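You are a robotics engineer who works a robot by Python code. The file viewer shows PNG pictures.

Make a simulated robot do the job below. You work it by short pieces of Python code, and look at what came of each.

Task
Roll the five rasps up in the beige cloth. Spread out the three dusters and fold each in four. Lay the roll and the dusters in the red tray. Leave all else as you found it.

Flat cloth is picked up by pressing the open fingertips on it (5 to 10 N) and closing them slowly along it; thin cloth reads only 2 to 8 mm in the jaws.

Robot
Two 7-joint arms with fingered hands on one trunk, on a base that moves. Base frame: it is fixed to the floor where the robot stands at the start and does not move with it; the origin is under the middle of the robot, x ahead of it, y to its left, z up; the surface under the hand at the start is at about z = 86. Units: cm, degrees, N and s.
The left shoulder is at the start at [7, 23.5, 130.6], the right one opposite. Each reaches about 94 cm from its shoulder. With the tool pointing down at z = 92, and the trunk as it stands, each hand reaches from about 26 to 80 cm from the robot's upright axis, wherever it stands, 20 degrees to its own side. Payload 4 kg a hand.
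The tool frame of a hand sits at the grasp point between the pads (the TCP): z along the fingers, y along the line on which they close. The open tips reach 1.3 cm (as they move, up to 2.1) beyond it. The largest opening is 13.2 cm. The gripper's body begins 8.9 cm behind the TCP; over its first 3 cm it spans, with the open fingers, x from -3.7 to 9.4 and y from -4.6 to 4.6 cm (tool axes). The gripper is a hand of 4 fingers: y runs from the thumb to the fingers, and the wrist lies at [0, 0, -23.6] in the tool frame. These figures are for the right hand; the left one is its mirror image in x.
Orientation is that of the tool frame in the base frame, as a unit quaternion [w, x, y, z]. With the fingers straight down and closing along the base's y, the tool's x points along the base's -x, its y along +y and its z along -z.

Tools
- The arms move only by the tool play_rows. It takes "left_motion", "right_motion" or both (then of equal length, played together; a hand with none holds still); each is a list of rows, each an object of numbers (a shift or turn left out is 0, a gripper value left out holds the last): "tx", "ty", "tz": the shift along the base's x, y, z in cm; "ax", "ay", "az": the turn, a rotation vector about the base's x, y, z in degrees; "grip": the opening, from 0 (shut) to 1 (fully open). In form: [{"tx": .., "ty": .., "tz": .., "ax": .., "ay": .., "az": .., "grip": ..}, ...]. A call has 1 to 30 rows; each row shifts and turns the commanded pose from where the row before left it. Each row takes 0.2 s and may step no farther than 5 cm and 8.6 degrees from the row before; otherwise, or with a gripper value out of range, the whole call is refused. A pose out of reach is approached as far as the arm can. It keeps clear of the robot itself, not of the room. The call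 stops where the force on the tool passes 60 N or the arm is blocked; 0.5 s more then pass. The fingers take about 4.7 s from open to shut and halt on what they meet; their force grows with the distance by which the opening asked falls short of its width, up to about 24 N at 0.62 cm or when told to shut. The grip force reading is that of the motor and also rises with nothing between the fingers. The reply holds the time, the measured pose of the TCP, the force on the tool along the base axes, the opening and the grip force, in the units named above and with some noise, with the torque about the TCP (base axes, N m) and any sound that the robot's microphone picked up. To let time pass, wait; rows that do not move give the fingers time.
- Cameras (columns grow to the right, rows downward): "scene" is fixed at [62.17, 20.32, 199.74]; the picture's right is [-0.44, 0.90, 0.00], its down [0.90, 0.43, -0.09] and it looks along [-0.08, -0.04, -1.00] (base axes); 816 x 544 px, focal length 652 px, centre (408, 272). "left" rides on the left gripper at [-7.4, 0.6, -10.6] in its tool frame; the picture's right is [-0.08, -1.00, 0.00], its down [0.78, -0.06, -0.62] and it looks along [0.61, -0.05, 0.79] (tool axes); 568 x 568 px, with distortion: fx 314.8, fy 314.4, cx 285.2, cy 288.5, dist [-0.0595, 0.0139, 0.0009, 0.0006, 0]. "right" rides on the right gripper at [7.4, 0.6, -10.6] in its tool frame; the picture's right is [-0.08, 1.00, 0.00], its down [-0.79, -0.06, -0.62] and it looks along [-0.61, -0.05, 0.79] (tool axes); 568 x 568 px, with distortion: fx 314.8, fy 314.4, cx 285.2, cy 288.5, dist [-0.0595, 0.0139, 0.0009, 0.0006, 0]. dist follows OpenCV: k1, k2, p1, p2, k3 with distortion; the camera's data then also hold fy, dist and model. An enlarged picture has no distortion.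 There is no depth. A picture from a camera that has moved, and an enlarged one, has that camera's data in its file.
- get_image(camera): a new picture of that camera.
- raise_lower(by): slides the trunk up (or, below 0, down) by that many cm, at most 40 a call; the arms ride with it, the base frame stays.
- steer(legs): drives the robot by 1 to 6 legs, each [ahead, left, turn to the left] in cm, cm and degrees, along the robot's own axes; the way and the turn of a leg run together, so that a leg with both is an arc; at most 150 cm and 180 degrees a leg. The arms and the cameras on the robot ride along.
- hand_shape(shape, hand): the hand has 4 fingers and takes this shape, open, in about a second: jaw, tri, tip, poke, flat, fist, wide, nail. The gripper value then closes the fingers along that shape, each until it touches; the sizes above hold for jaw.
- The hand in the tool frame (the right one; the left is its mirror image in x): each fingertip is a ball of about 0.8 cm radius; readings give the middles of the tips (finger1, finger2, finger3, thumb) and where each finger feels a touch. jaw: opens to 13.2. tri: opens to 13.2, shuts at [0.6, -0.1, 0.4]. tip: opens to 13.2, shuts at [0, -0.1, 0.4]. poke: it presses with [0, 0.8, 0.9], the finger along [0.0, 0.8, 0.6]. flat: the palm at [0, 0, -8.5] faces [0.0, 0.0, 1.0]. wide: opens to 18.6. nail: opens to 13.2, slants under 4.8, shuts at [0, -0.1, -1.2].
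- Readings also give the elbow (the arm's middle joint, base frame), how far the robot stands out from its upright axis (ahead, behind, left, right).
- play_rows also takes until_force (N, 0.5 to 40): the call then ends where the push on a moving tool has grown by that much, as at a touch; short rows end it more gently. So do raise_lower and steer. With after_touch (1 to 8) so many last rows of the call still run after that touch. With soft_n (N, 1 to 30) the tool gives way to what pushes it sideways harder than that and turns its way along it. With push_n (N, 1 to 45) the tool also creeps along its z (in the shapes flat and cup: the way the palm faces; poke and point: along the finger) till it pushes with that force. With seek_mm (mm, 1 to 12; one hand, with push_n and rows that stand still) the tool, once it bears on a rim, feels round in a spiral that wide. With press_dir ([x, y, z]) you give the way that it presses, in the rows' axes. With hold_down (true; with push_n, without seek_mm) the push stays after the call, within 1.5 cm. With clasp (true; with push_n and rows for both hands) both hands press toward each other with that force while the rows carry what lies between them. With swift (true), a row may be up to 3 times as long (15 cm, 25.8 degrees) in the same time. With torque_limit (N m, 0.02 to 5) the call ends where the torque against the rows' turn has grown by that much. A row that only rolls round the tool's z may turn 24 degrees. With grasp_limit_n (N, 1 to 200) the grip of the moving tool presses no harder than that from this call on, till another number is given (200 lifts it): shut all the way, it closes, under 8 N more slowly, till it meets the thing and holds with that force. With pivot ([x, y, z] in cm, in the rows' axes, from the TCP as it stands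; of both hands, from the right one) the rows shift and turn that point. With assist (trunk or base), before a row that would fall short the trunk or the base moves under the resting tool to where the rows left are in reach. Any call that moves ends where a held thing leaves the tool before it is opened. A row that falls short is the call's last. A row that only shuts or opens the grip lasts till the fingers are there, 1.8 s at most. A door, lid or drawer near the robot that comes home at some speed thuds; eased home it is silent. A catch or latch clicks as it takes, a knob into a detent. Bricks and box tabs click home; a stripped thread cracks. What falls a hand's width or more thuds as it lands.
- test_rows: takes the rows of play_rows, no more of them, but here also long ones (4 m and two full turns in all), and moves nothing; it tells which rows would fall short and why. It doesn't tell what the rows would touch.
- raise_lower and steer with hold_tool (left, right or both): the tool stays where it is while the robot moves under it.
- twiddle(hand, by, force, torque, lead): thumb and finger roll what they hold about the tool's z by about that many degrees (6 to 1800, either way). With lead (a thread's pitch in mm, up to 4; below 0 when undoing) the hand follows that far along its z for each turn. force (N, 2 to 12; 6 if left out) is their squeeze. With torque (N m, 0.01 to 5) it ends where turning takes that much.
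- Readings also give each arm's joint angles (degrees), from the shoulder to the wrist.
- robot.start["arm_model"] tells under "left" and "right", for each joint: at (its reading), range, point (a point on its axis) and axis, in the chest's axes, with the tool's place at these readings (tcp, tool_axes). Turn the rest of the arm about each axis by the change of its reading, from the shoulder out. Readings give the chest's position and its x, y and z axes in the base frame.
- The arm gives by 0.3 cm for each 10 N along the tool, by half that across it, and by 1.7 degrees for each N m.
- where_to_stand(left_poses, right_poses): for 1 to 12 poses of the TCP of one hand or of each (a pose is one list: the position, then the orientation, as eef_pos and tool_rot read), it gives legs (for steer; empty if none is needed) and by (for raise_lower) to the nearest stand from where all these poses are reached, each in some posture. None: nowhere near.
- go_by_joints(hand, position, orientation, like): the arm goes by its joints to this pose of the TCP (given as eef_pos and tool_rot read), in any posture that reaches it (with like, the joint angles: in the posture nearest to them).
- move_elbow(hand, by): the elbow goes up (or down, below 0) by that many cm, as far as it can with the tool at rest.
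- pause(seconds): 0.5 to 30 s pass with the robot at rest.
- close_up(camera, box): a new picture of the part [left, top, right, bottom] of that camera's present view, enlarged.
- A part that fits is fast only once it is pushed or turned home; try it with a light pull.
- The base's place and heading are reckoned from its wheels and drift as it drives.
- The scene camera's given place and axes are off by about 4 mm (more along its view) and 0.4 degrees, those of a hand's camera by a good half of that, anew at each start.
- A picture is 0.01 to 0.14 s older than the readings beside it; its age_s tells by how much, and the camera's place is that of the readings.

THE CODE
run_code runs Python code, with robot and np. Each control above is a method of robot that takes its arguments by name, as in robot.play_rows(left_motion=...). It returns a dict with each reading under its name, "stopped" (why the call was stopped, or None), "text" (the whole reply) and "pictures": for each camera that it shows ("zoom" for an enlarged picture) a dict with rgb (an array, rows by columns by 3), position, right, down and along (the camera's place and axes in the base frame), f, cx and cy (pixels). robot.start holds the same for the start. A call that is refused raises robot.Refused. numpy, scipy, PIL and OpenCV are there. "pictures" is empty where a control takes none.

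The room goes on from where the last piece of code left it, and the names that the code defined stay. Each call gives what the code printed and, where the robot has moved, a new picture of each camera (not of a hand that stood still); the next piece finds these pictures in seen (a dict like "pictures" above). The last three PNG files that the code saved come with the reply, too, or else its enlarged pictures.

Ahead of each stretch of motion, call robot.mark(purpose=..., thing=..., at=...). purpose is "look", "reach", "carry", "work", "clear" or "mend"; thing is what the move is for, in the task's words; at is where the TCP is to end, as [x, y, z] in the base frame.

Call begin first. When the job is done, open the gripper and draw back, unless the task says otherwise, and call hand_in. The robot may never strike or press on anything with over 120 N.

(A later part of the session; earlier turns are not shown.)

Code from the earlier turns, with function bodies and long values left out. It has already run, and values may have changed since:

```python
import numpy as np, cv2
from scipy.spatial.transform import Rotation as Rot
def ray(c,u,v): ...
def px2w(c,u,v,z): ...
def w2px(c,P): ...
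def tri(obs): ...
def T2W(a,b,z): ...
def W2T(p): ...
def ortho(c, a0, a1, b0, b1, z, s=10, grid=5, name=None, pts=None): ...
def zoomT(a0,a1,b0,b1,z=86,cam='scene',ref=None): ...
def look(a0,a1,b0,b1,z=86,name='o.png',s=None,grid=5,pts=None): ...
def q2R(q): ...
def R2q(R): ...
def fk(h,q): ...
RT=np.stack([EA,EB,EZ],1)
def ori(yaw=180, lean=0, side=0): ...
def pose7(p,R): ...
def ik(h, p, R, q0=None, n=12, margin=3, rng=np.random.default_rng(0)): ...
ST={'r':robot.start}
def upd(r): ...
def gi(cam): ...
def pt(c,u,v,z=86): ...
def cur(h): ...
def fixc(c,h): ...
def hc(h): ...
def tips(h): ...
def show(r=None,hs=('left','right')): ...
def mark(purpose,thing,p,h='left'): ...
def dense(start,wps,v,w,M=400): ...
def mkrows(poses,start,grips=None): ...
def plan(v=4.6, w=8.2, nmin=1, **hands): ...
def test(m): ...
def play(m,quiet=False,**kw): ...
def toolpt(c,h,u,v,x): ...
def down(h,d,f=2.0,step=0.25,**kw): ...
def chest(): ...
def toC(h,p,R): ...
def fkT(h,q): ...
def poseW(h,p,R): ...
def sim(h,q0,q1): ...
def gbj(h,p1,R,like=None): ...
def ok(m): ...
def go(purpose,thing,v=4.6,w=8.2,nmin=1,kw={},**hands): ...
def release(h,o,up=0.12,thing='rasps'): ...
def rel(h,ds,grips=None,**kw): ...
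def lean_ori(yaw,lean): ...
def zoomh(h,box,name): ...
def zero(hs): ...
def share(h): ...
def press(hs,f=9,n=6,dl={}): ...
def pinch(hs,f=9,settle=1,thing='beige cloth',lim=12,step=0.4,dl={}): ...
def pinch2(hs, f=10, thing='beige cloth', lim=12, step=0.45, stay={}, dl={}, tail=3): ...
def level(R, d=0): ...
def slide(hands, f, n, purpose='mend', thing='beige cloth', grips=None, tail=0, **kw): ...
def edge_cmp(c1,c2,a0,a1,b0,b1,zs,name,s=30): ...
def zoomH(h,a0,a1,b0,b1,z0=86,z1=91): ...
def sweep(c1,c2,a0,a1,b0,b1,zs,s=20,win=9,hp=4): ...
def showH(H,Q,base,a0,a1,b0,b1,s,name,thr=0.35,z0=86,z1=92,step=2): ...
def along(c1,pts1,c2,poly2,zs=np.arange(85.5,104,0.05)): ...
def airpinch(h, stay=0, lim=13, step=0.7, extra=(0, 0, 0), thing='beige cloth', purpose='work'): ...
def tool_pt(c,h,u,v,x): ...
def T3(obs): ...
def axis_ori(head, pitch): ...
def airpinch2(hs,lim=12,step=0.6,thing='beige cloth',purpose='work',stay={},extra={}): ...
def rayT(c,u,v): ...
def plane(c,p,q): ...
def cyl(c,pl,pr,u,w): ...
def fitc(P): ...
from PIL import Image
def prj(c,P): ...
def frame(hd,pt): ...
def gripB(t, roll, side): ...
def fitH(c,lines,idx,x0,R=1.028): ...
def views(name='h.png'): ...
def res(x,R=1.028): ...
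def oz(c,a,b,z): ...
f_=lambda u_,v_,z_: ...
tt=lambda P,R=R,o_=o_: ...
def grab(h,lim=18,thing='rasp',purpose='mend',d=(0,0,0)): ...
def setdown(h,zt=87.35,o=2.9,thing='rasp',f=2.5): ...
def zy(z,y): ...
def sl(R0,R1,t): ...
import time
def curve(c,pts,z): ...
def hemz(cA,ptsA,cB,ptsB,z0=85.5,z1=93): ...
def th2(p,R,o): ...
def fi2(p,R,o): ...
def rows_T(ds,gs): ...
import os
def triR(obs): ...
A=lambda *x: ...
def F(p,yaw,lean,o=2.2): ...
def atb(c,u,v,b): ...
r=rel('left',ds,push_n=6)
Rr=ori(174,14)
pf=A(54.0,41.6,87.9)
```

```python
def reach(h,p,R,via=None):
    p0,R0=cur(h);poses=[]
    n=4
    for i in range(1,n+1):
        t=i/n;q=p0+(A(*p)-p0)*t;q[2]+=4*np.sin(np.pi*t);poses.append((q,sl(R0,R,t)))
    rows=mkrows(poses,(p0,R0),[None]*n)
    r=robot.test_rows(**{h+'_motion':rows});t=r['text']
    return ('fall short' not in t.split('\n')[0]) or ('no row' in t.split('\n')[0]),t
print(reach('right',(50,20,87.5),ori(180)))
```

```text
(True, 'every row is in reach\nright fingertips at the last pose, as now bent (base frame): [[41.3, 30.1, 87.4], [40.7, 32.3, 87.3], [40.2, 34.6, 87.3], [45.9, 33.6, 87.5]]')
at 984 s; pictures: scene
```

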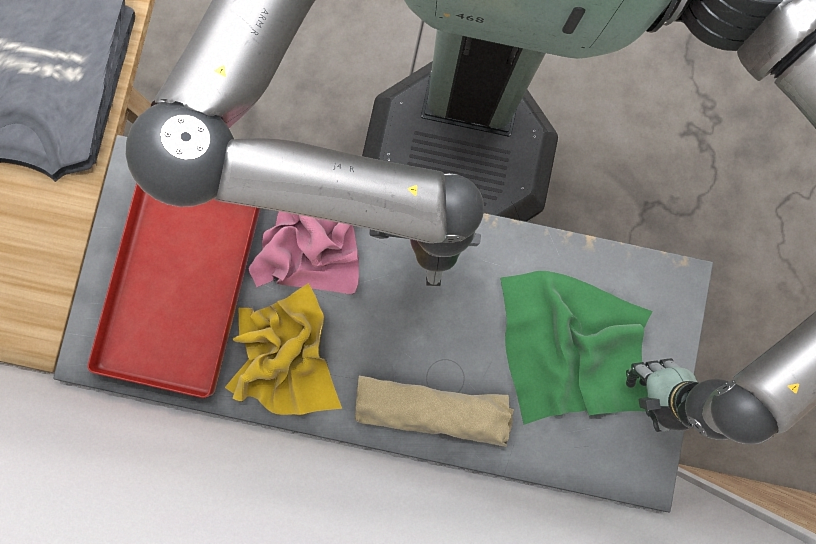

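```python
def reach(h,p,R):
    p0,R0=cur(h);poses=[];n=4
    for i in range(1,n+1):
        t=i/n;q=p0+(A(*p)-p0)*t;q[2]+=4*np.sin(np.pi*t);poses.append((q,sl(R0,R,t)))
    t=robot.test_rows(**{h+'_motion':mkrows(poses,(p0,R0),[None]*n)})['text']
    return 'every row is in reach' in t
t0=time.time()
def lim(h,a,R,lo,hi):
    # lo reachable, hi not
    for i in range(4):
        m=(lo+hi)/2
        if reach(h,(a,m,87.5),R): lo=m
        else: hi=m
    return lo
for yaw in (180,270):
    print('right yaw',yaw,[(a,lim('right',a,ori(yaw),14,46)) for a in (47,54,62,70)])
for yaw in (180,270):
    print('left yaw',yaw,[(a,lim('left',a,ori(yaw),8,-24)) for a in (47,54,62,70)])
print(time.time()-t0)
```

```text
right yaw 180 [(47, 30.0), (54, 30.0), (62, 26.0), (70, 22.0)]
right yaw 270 [(47, 30.0), (54, 30.0), (62, 26.0), (70, 22.0)]
left yaw 180 [(47, 8), (54, 8), (62, 2.0), (70, 0.0)]
left yaw 270 [(47, 8), (54, 8), (62, 2.0), (70, 0.0)]
13.582169771194458
at 984 s; pictures: scene
```

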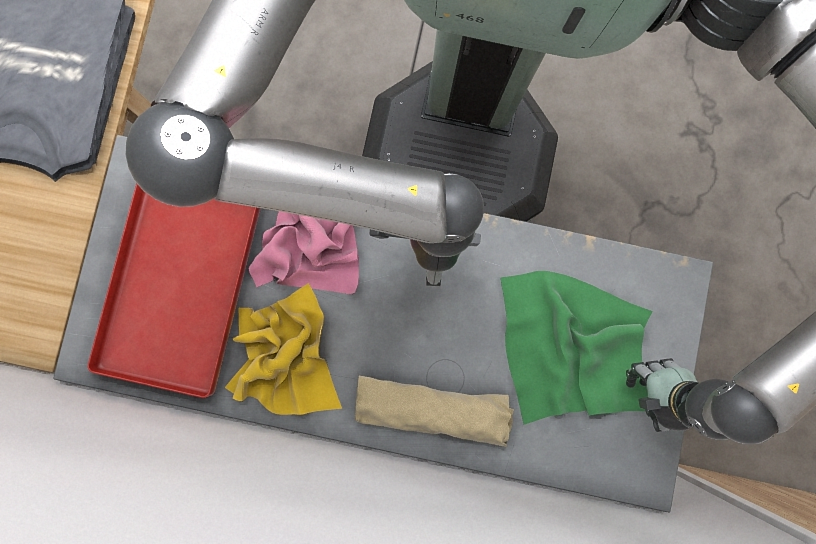

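```python
go('reach','green duster',v=4.4,left=[(A(67.3,45.6,87.75),ori(200),None)],right=[(A(53.3,17,94),ori(196),1.8),(A(54.1,22.6,90),ori(198),1.8),(A(54.2,23.1,87.95),ori(198),1.8)])
zero(['left','right'])
mark('work','green duster',cur('right')[0],'right')
press(['left','right'],f=5,n=6)
print(tips('right'))
l_,r_=views()
```

```text
t 985.9 stopped None chest [ 13.09  11.16 130.87]
  left T [67.34 45.55 87.78] y [-0.94 -0.35 -0.  ] z [ 0.  0. -1.] F [0.  0.  0.1] open 1.68 gf 0.1 q [  97.   49. -122.   90.  -63.    4.  -30.]
  right T [54.16 23.14 87.88] y [-0.95 -0.31  0.  ] z [ 0. -0. -1.] F [-0.68 -0.25  1.  ] open 1.77 gf 0.1 q [  94.  -15. -116.   84.  -64.    6.   -8.]
  >> left joints allow a turn about the tool's z of: [150.0, -210.0] | right joints allow a turn about the tool's z of: [190.0, -100.0]
left thumb share,F,x (0.69, 3.9, 1.5) z 87.33 tips z [0.44 0.47 0.48 0.39] [-0.03, -0.04, 0.01] None
right thumb share,F,x (0.69, 2.6, -2.0) z 87.49000000000001 tips z [0.51 0.48 0.45 0.33] [0.09, -0.1, 0.01] None
[[53.33 20.41 86.99]
 [52.53 22.59 87.01]
 [51.89 24.83 87.03]
 [55.92 23.68 87.16]]
at 987 s; pictures: scene, right, left, h.png
```

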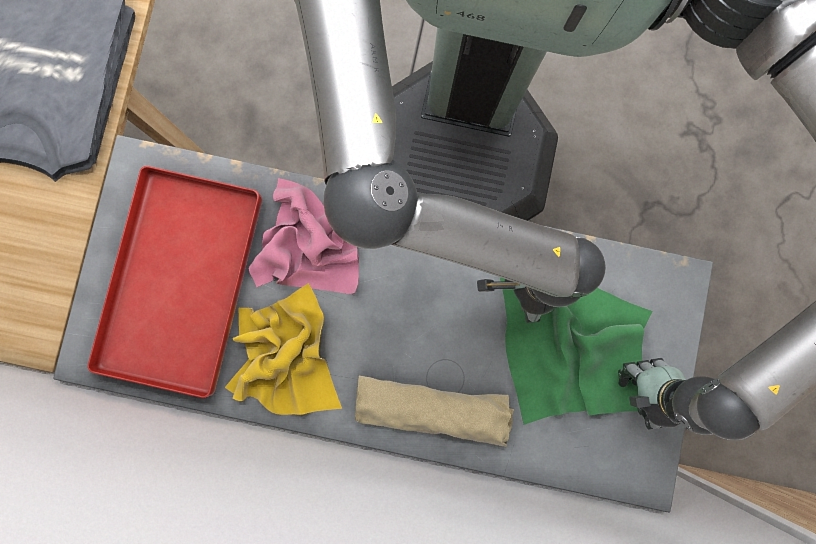

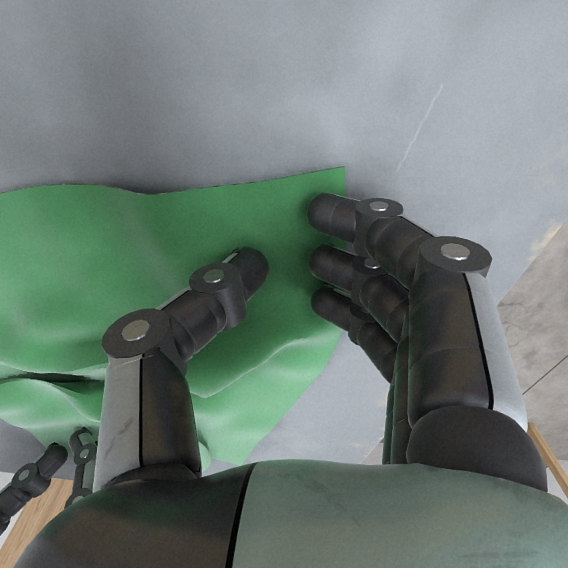

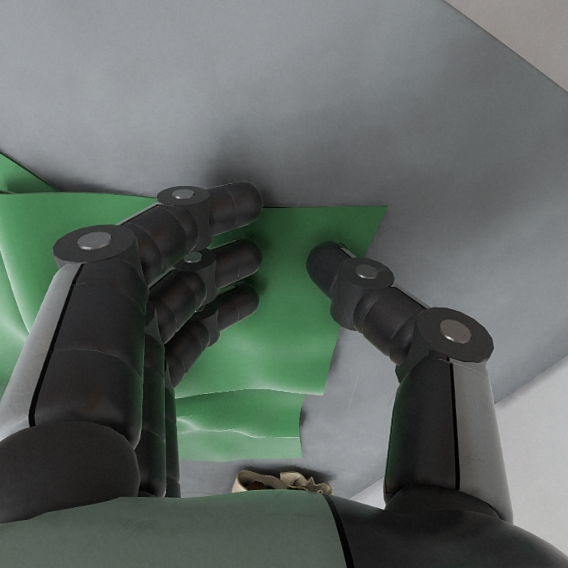

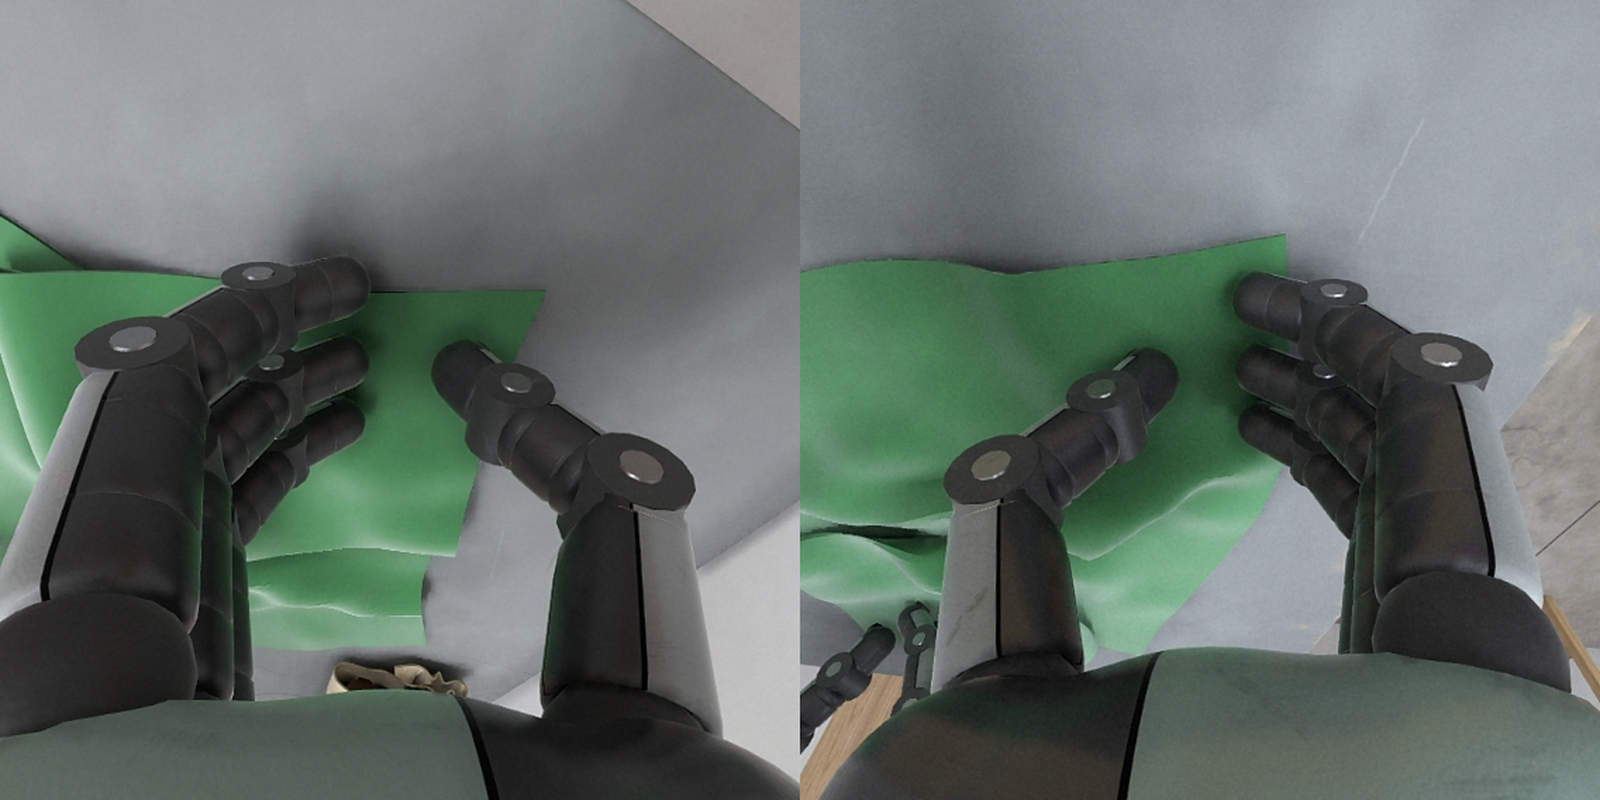

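```python
def drag(thing,f=5,v=2.6,purpose='work',**hands):
    W={}
    for h,wp in hands.items():
        p,R=cur(h);y0=np.degrees(np.arctan2(R[1,1],R[0,1]))%360
        W[h]=[(A(a,b,p[2]),Rot.from_euler('z',((y-y0+180)%360-180),degrees=True).as_matrix()@R,None) for a,b,y in wp]
    m=plan(v=v,w=6,**W)
    for k in m:
        for row in m[k]: row['tz']=0
    if not ok(m): raise RuntimeError('not in reach')
    h=list(W)[0];mark(purpose,thing,W[h][-1][0],h)
    r=upd(robot.play_rows(**m,push_n=f));show(r,list(W));return r
drag('green duster',f=5,right=[(48,20.3,192),(46.9,16,185),(46.7,12.3,180)],left=[(65.3,44.2,194),(66.4,38.6,186),(67.3,34.5,180)])
c1,o=look(40,80,2,48,z=86.3,name='o1.png',grid=2)
l_,r_=views()
```

```text
t 989.5 stopped None chest [ 13.    11.08 130.89]
  right T [46.63 12.36 87.49] y [-1. -0. -0.] z [ 0.  0. -1.] F [0.16 1.09 4.2 ] open 1.9 gf 0.1 q [  91.    1. -114.  113.  -67.   -8.   20.]
  left T [67.3  34.63 87.34] y [-1.   -0.01 -0.  ] z [ 0.  0. -1.] F [-1.29  0.21  6.6 ] open 1.79 gf 0.0 q [  94.   38. -120.   93.  -63.    2.  -35.]
  >> left joints allow a turn about the tool's z of: [140.0, -210.0] | right joints allow a turn about the tool's z of: [150.0, -200.0]
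at 989 s; pictures: scene, right, left, o1.png, h.png
```

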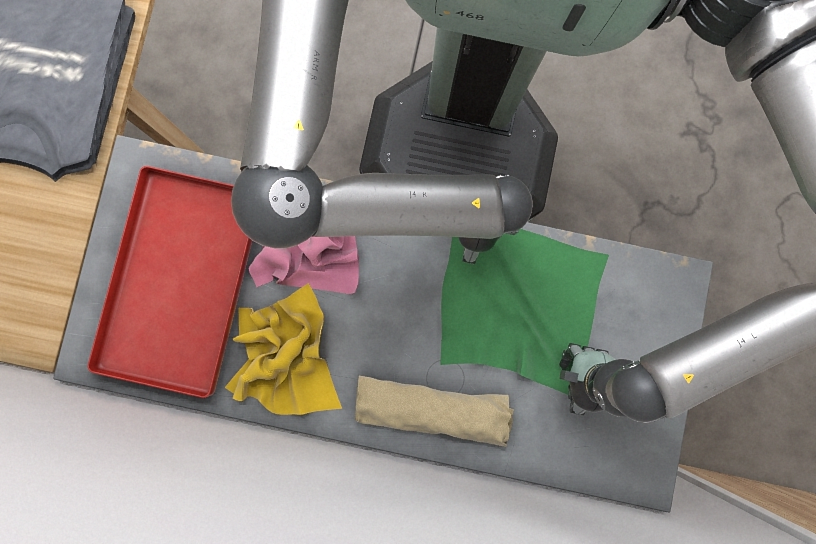

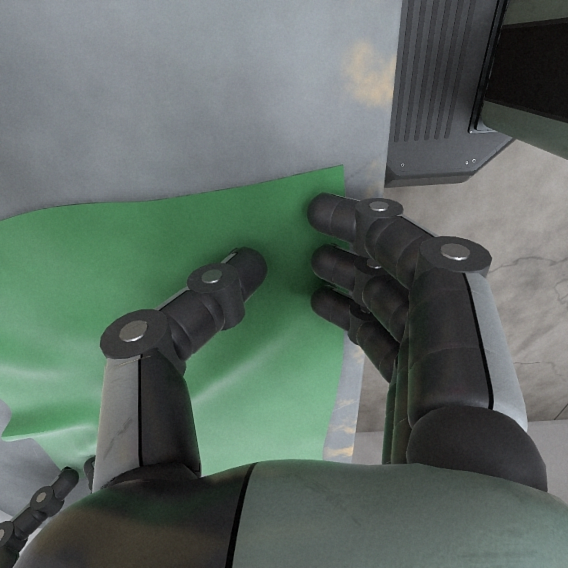

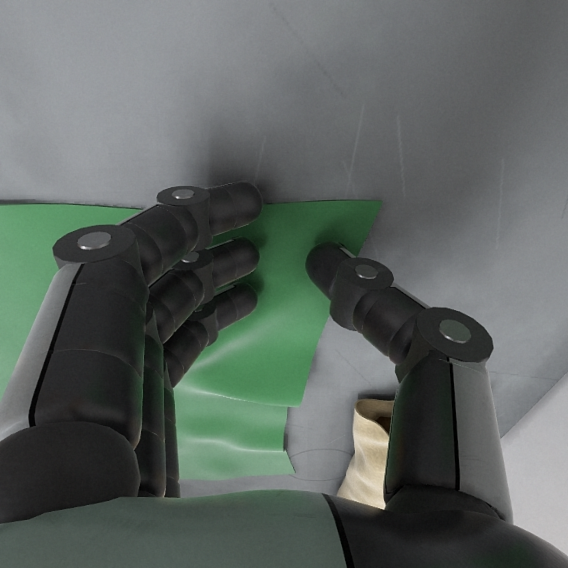

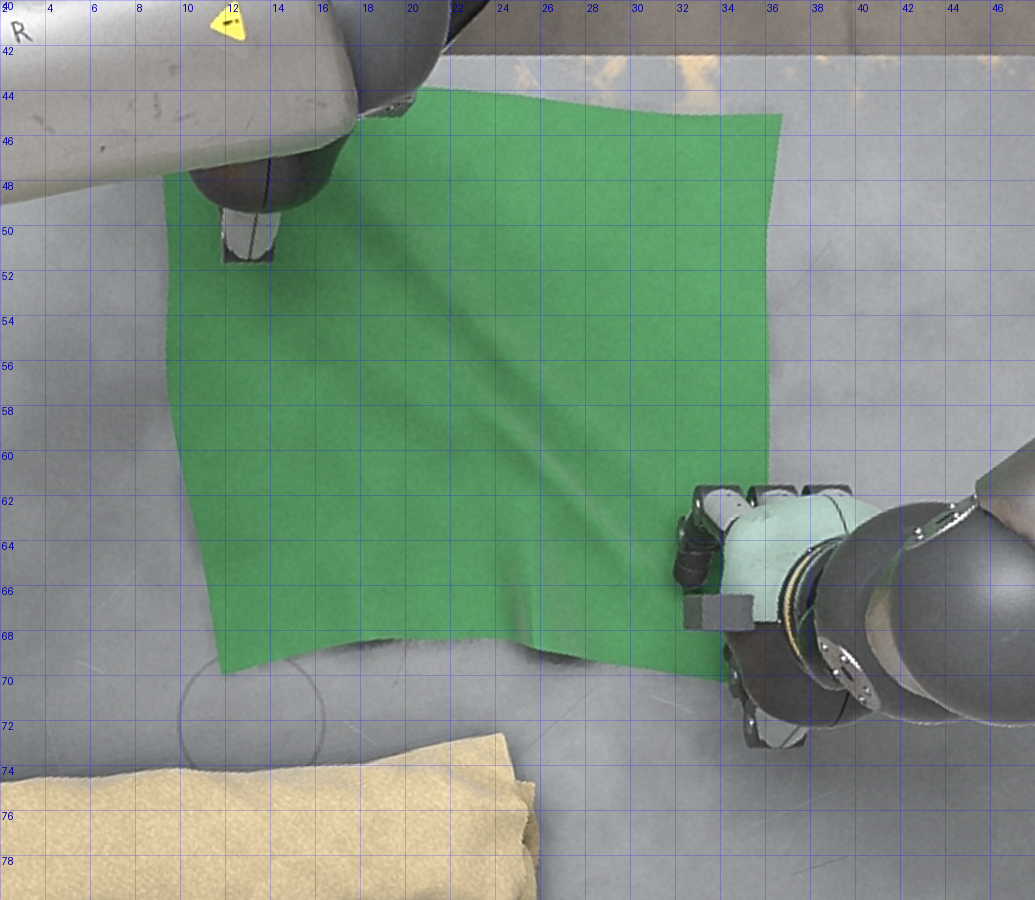

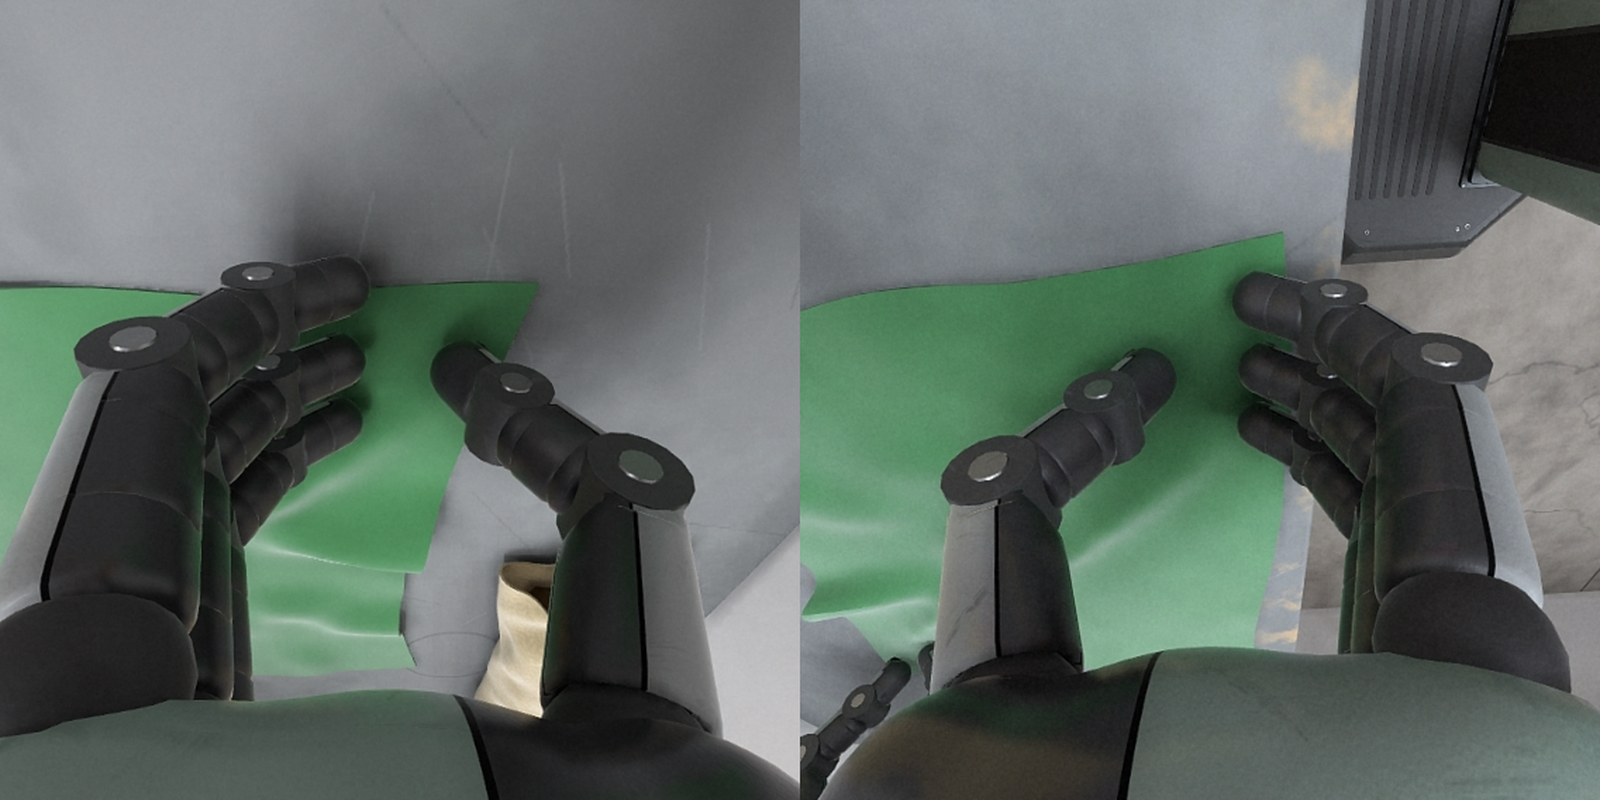

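```python
RL=ori(176,-1.5);RR=ori(192,-0.5)
pL=th2((69.55,34.3,87.8),RL,3.4);pR=th2((68.75,13.7,87.95),RR,3.4)
pl,_=cur('left');pr,_=cur('right')
go('reach','green duster',v=4.2,left=[(pl+[0,0,1.8],ori(180),None),(pL+[0,0,2.2],RL,3.4),(pL+[0,0,1.8],RL,3.4)],right=[(pr+[0.2,0,2.0],ori(180),None),(A(56,12.8,92.3),ori(185),3.4),(pR+[-1,0,3],RR,3.4),(pR+[0,0,1.5],RR,3.4)])
l_,r_=views()
_=ortho(l_,62,76,26,42,86.1,s=45,grid=1,name='o1.png',pts=list(tips('left')))
_=ortho(r_,62,76,6,22,86.1+0.35,s=45,grid=1,name='o2.png',pts=list(tips('right')))
```

```text
t 991.6 stopped None chest [ 13.17  11.09 130.87]
  left T [66.96 34.3  89.88] y [-1.    0.07  0.02] z [-0.03 -0.01 -1.  ] F [-0.44 -0.1   0.5 ] open 3.37 gf 0.1 q [  97.   38. -119.   95.  -66.    5.  -39.]
  right T [66.25 13.07 89.69] y [-0.98 -0.21  0.01] z [-0.01  0.   -1.  ] F [-0.39  0.09  0.8 ] open 3.42 gf 0.0 q [  96.   -2. -118.   77.  -64.   12.  -22.]
  >> left joints allow a turn about the tool's z of: [140.0, -210.0] | right joints allow a turn about the tool's z of: [200.0, -170.0]
at 992 s; pictures: scene, right, left, h.png, o1.png, o2.png
```

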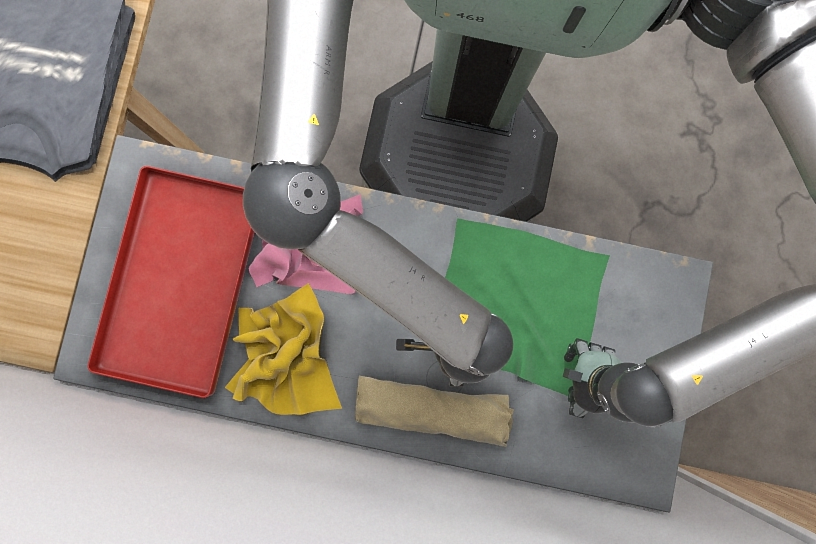

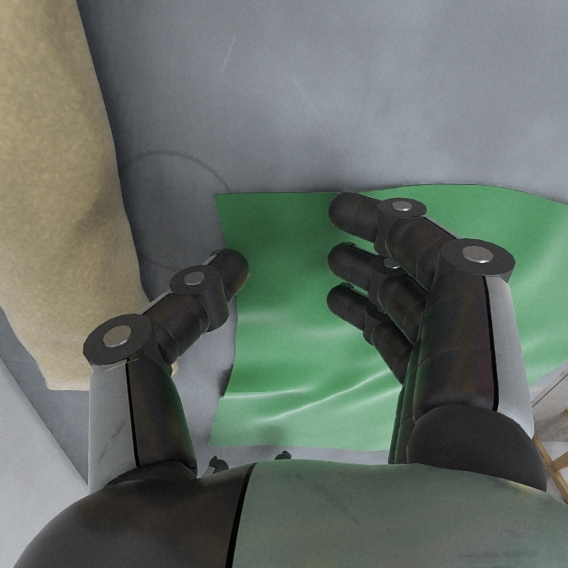

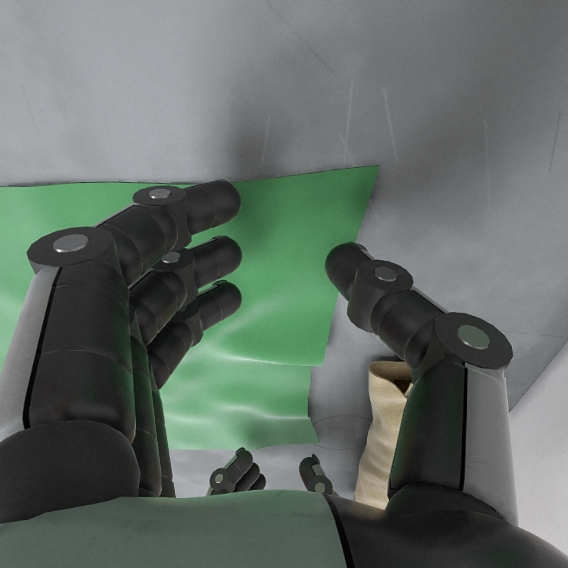

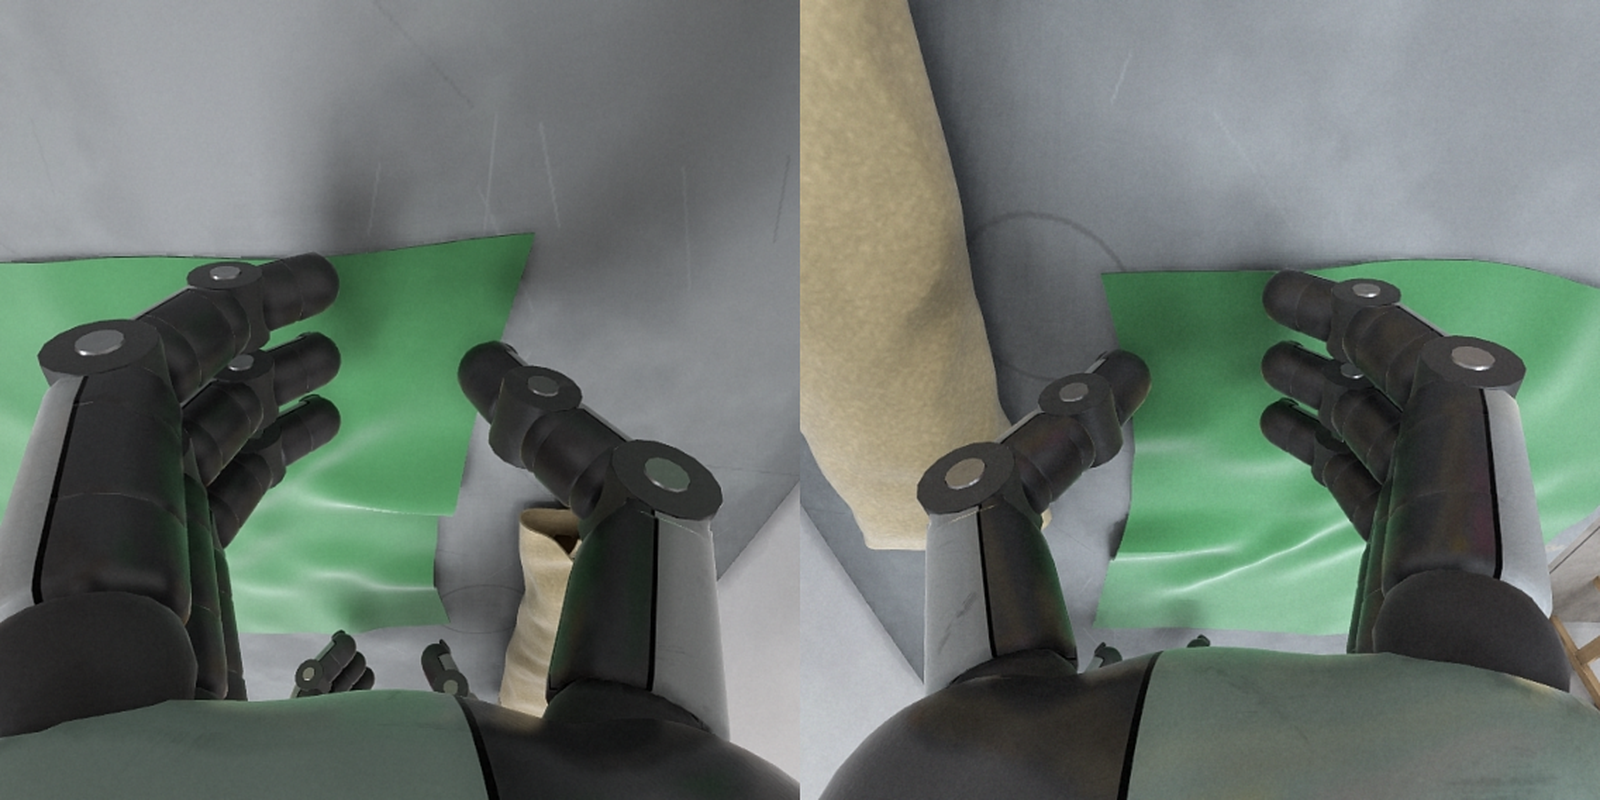

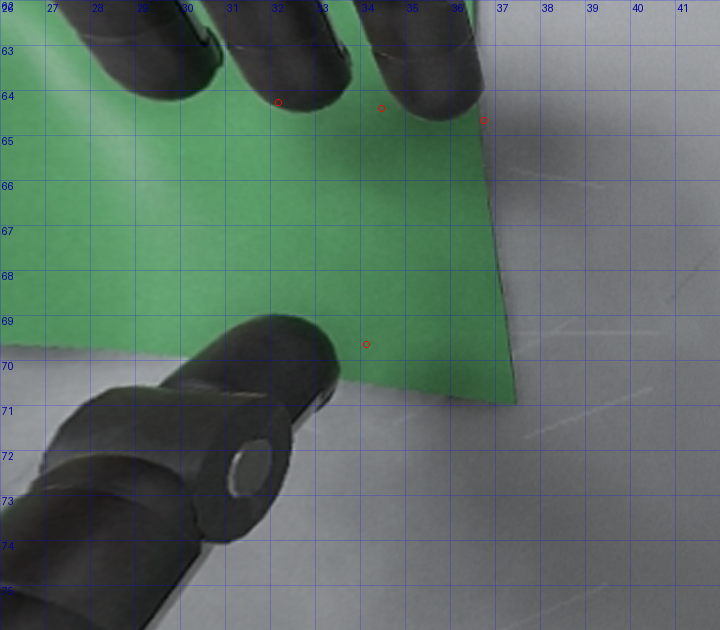

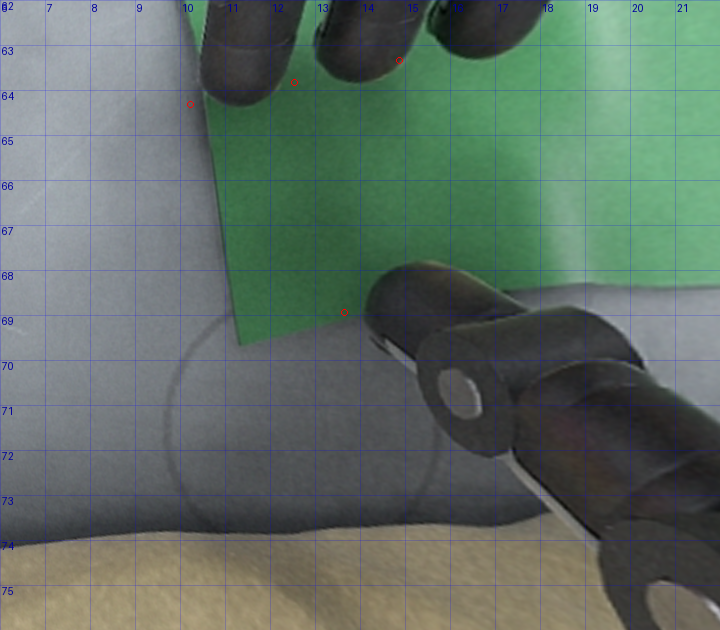

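```python
pl,RL=cur('left');pr,RR=cur('right')
go('reach','green duster',v=2,left=[(A(pl[0]+0.2,pl[1]+0.6,87.7),ori(176,-1.5),None)],right=[(A(pr[0]-0.45,pr[1]+0.1,87.85),ori(192,-0.5),None)])
zero(['left','right']);mark('work','green duster',cur('right')[0],'right')
press(['left','right'],f=6,n=5)
pl,RL=cur('left');pr,RR=cur('right');print(pl,pr)
drag('green duster',f=5,v=1.5,right=[(pr[0]+0.7,pr[1]-2.3,180)],left=[(pl[0]-0.2,pl[1]+0.1,178)])
l_,r_=views()
c1,o=look(40,80,2,48,z=86.2,name='o1.png',grid=2)
```

```text
t 992.6 stopped None chest [ 13.15  11.1  130.87]
  left T [67.08 34.97 87.64] y [-1.    0.07  0.03] z [-0.03  0.   -1.  ] F [-0.8  -0.32  0.1 ] open 3.37 gf 0.1 q [  95.   38. -120.   92.  -64.    4.  -41.]
  right T [65.77 13.19 87.92] y [-0.98 -0.21  0.  ] z [-0.  0. -1.] F [-0.14 -0.17  0.9 ] open 3.42 gf 0.1 q [  94.   -2. -118.   77.  -63.   10.  -22.]
  >> left joints allow a turn about the tool's z of: [140.0, -220.0] | right joints allow a turn about the tool's z of: [200.0, -170.0]
left thumb share,F,x (0.86, 6.2, 1.3) z 87.3 tips z [0.51 0.49 0.51 0.34] [0.04, -0.24, 0.04] None
right thumb share,F,x (1.64, 2.5, -1.0) z 87.51 tips z [0.51 0.49 0.54 0.3 ] [0.09, -0.12, 0.0] None
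[67.14 34.96 87.3 ] [65.76 13.25 87.51]
t 995.0 stopped None chest [ 13.07  11.05 130.86]
  right T [66.43 11.07 87.52] y [-1.   -0.01 -0.  ] z [ 0.  0. -1.] F [-1.13  2.13  4.7 ] open 3.33 gf 0.1 q [  93.    2. -117.   78.  -64.    8.  -13.]
  left T [67.02 34.98 87.3 ] y [-1.    0.03  0.02] z [-0.02 -0.   -1.  ] F [-0.04 -1.43  3.8 ] open 3.4 gf 0.0 q [  94.   38. -119.   92.  -64.    3.  -38.]
  >> left joints allow a turn about the tool's z of: [140.0, -220.0] | right joints allow a turn about the tool's z of: [190.0, -180.0]
at 995 s; pictures: scene, right, left, h.png, o1.png
```

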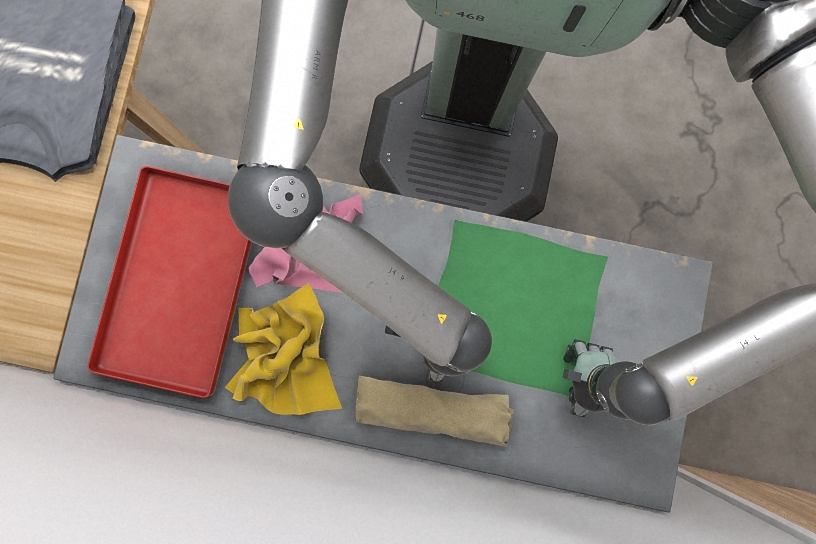

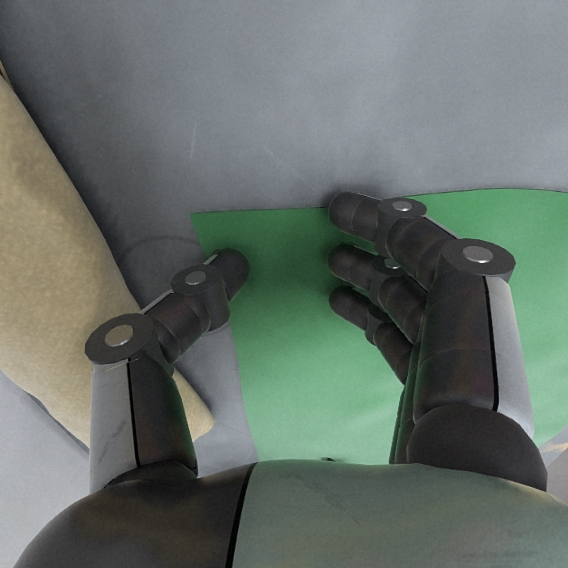

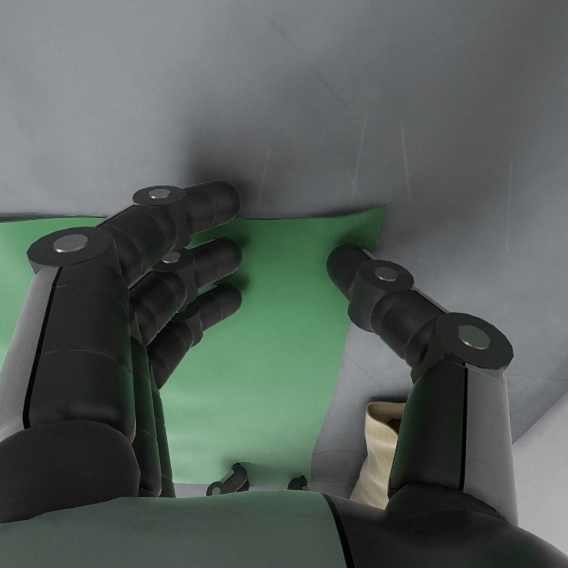

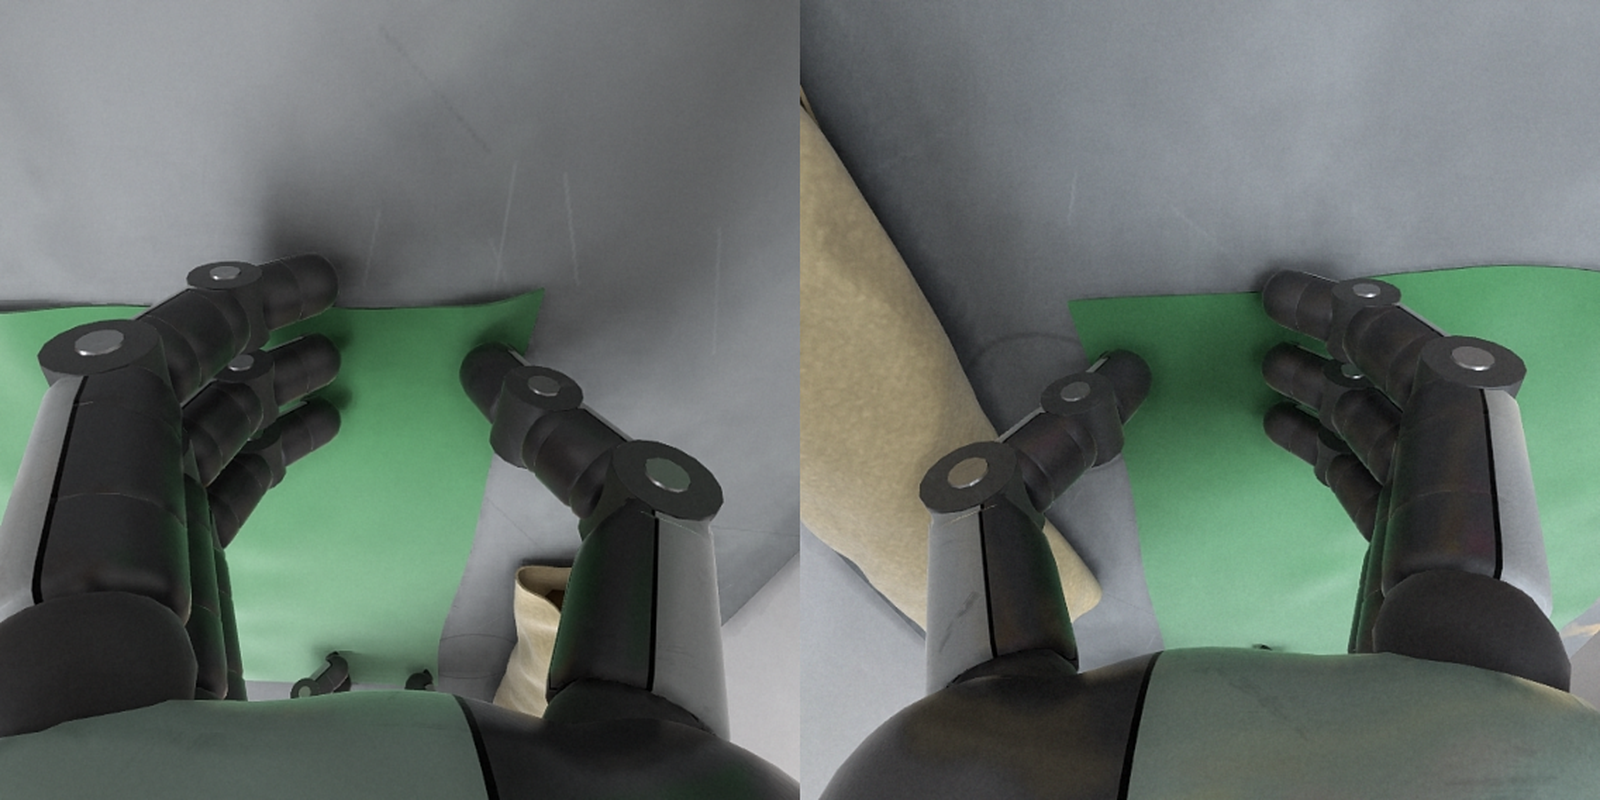

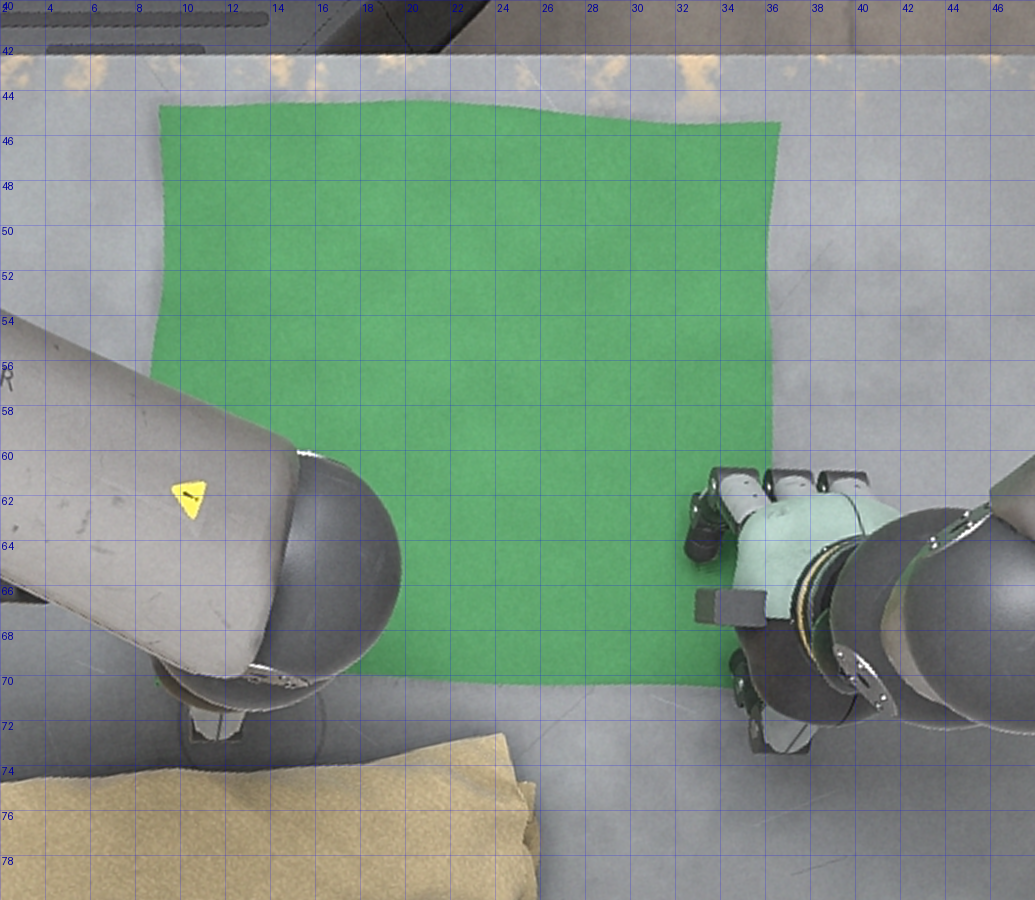

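```python
def pinch3(hs,f=9,thing='green duster',lim=14,step=0.45,stay={},extra={},tail=3,lead=1):
    seqs={}
    for h in hs:
        o=ST['r'][h+'_opening'];g=[o]
        while o-step>1.25: o-=step;g.append(o)
        seqs[h]=g
    n=max(len(g) for g in seqs.values());m={}
    for h in hs:
        R=q2R(ST['r'][h+'_tool_rot']);u=-R[:,1]*stay.get(h,0)/2;u[2]=0
        e=RT@np.array(extra.get(h,(0,0,0)),float)
        g=seqs[h];rows=[dict(tx=float(e[0]),ty=float(e[1]))]+[{'tz':0}]*(n-len(g)+lead-1)
        for i in range(1,len(g)): d=u*(g[i-1]-g[i]);rows.append(dict(tx=float(d[0]),ty=float(d[1]),grip=g[i]/13.2))
        d=u*(g[-1]-0.3)/2
        rows+=[dict(tx=float(d[0]),ty=float(d[1]),grip=0)]*2+[{'grip':0}]*(tail-1);m[h+'_motion']=rows
    mark('work',thing,cur(hs[0])[0],hs[0])
    r=upd(robot.play_rows(**m,push_n=f,grasp_limit_n=lim));show(r,hs)
    for h in hs: print(h,r[h+'_fingertips'])
    return r
def zz(box=[170,170,400,400],name='z.png'):
    lz=zoomh('left',box,'z1.png');rz=zoomh('right',box,'z1.png');os.remove('z1.png')
    Image.fromarray(np.hstack([lz['rgb'],rz['rgb']])).save(name);return lz,rz
pinch3(['left','right'],f=9,lim=14,stay={'left':-1,'right':-1},extra={'left':(0,-0.3,0),'right':(0,0.3,0)},lead=3)
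lz,rz=zz()
```

```text
t 997.7 stopped None chest [ 13.03  11.02 130.87]
  left T [65.55 34.75 87.04] y [-1.    0.03  0.02] z [-0.02  0.   -1.  ] F [ 1.38  0.59 10.3 ] open 1.12 gf 13.5 q [  94.   40. -119.   96.  -64.    1.  -37.]
  right T [65.12 11.22 87.34] y [-1. -0. -0.] z [ 0.  0. -1.] F [ 2.25  0.38 10.6 ] open 0.99 gf 14.4 q [  92.    2. -116.   80.  -64.    6.  -11.]
  >> left_mean force: [1.37, 0.61, 9.18] | right_mean force: [1.89, 0.48, 10.49] | left joints allow a turn about the tool's z of: [140.0, -210.0] | right joints allow a turn about the tool's z of: [190.0, -180.0]
left [[-2.31, 0.78, 0.22], [0.06, 1.1, 0.22], [2.31, 0.69, 0.22], [-0.02, -0.88, 0.03]]
right [[2.3, 0.67, 0.25], [0.01, 1.07, 0.41], [-2.28, 0.64, 0.19], [0.04, -0.79, -0.02]]
at 998 s; pictures: scene, right, left, z.png
```

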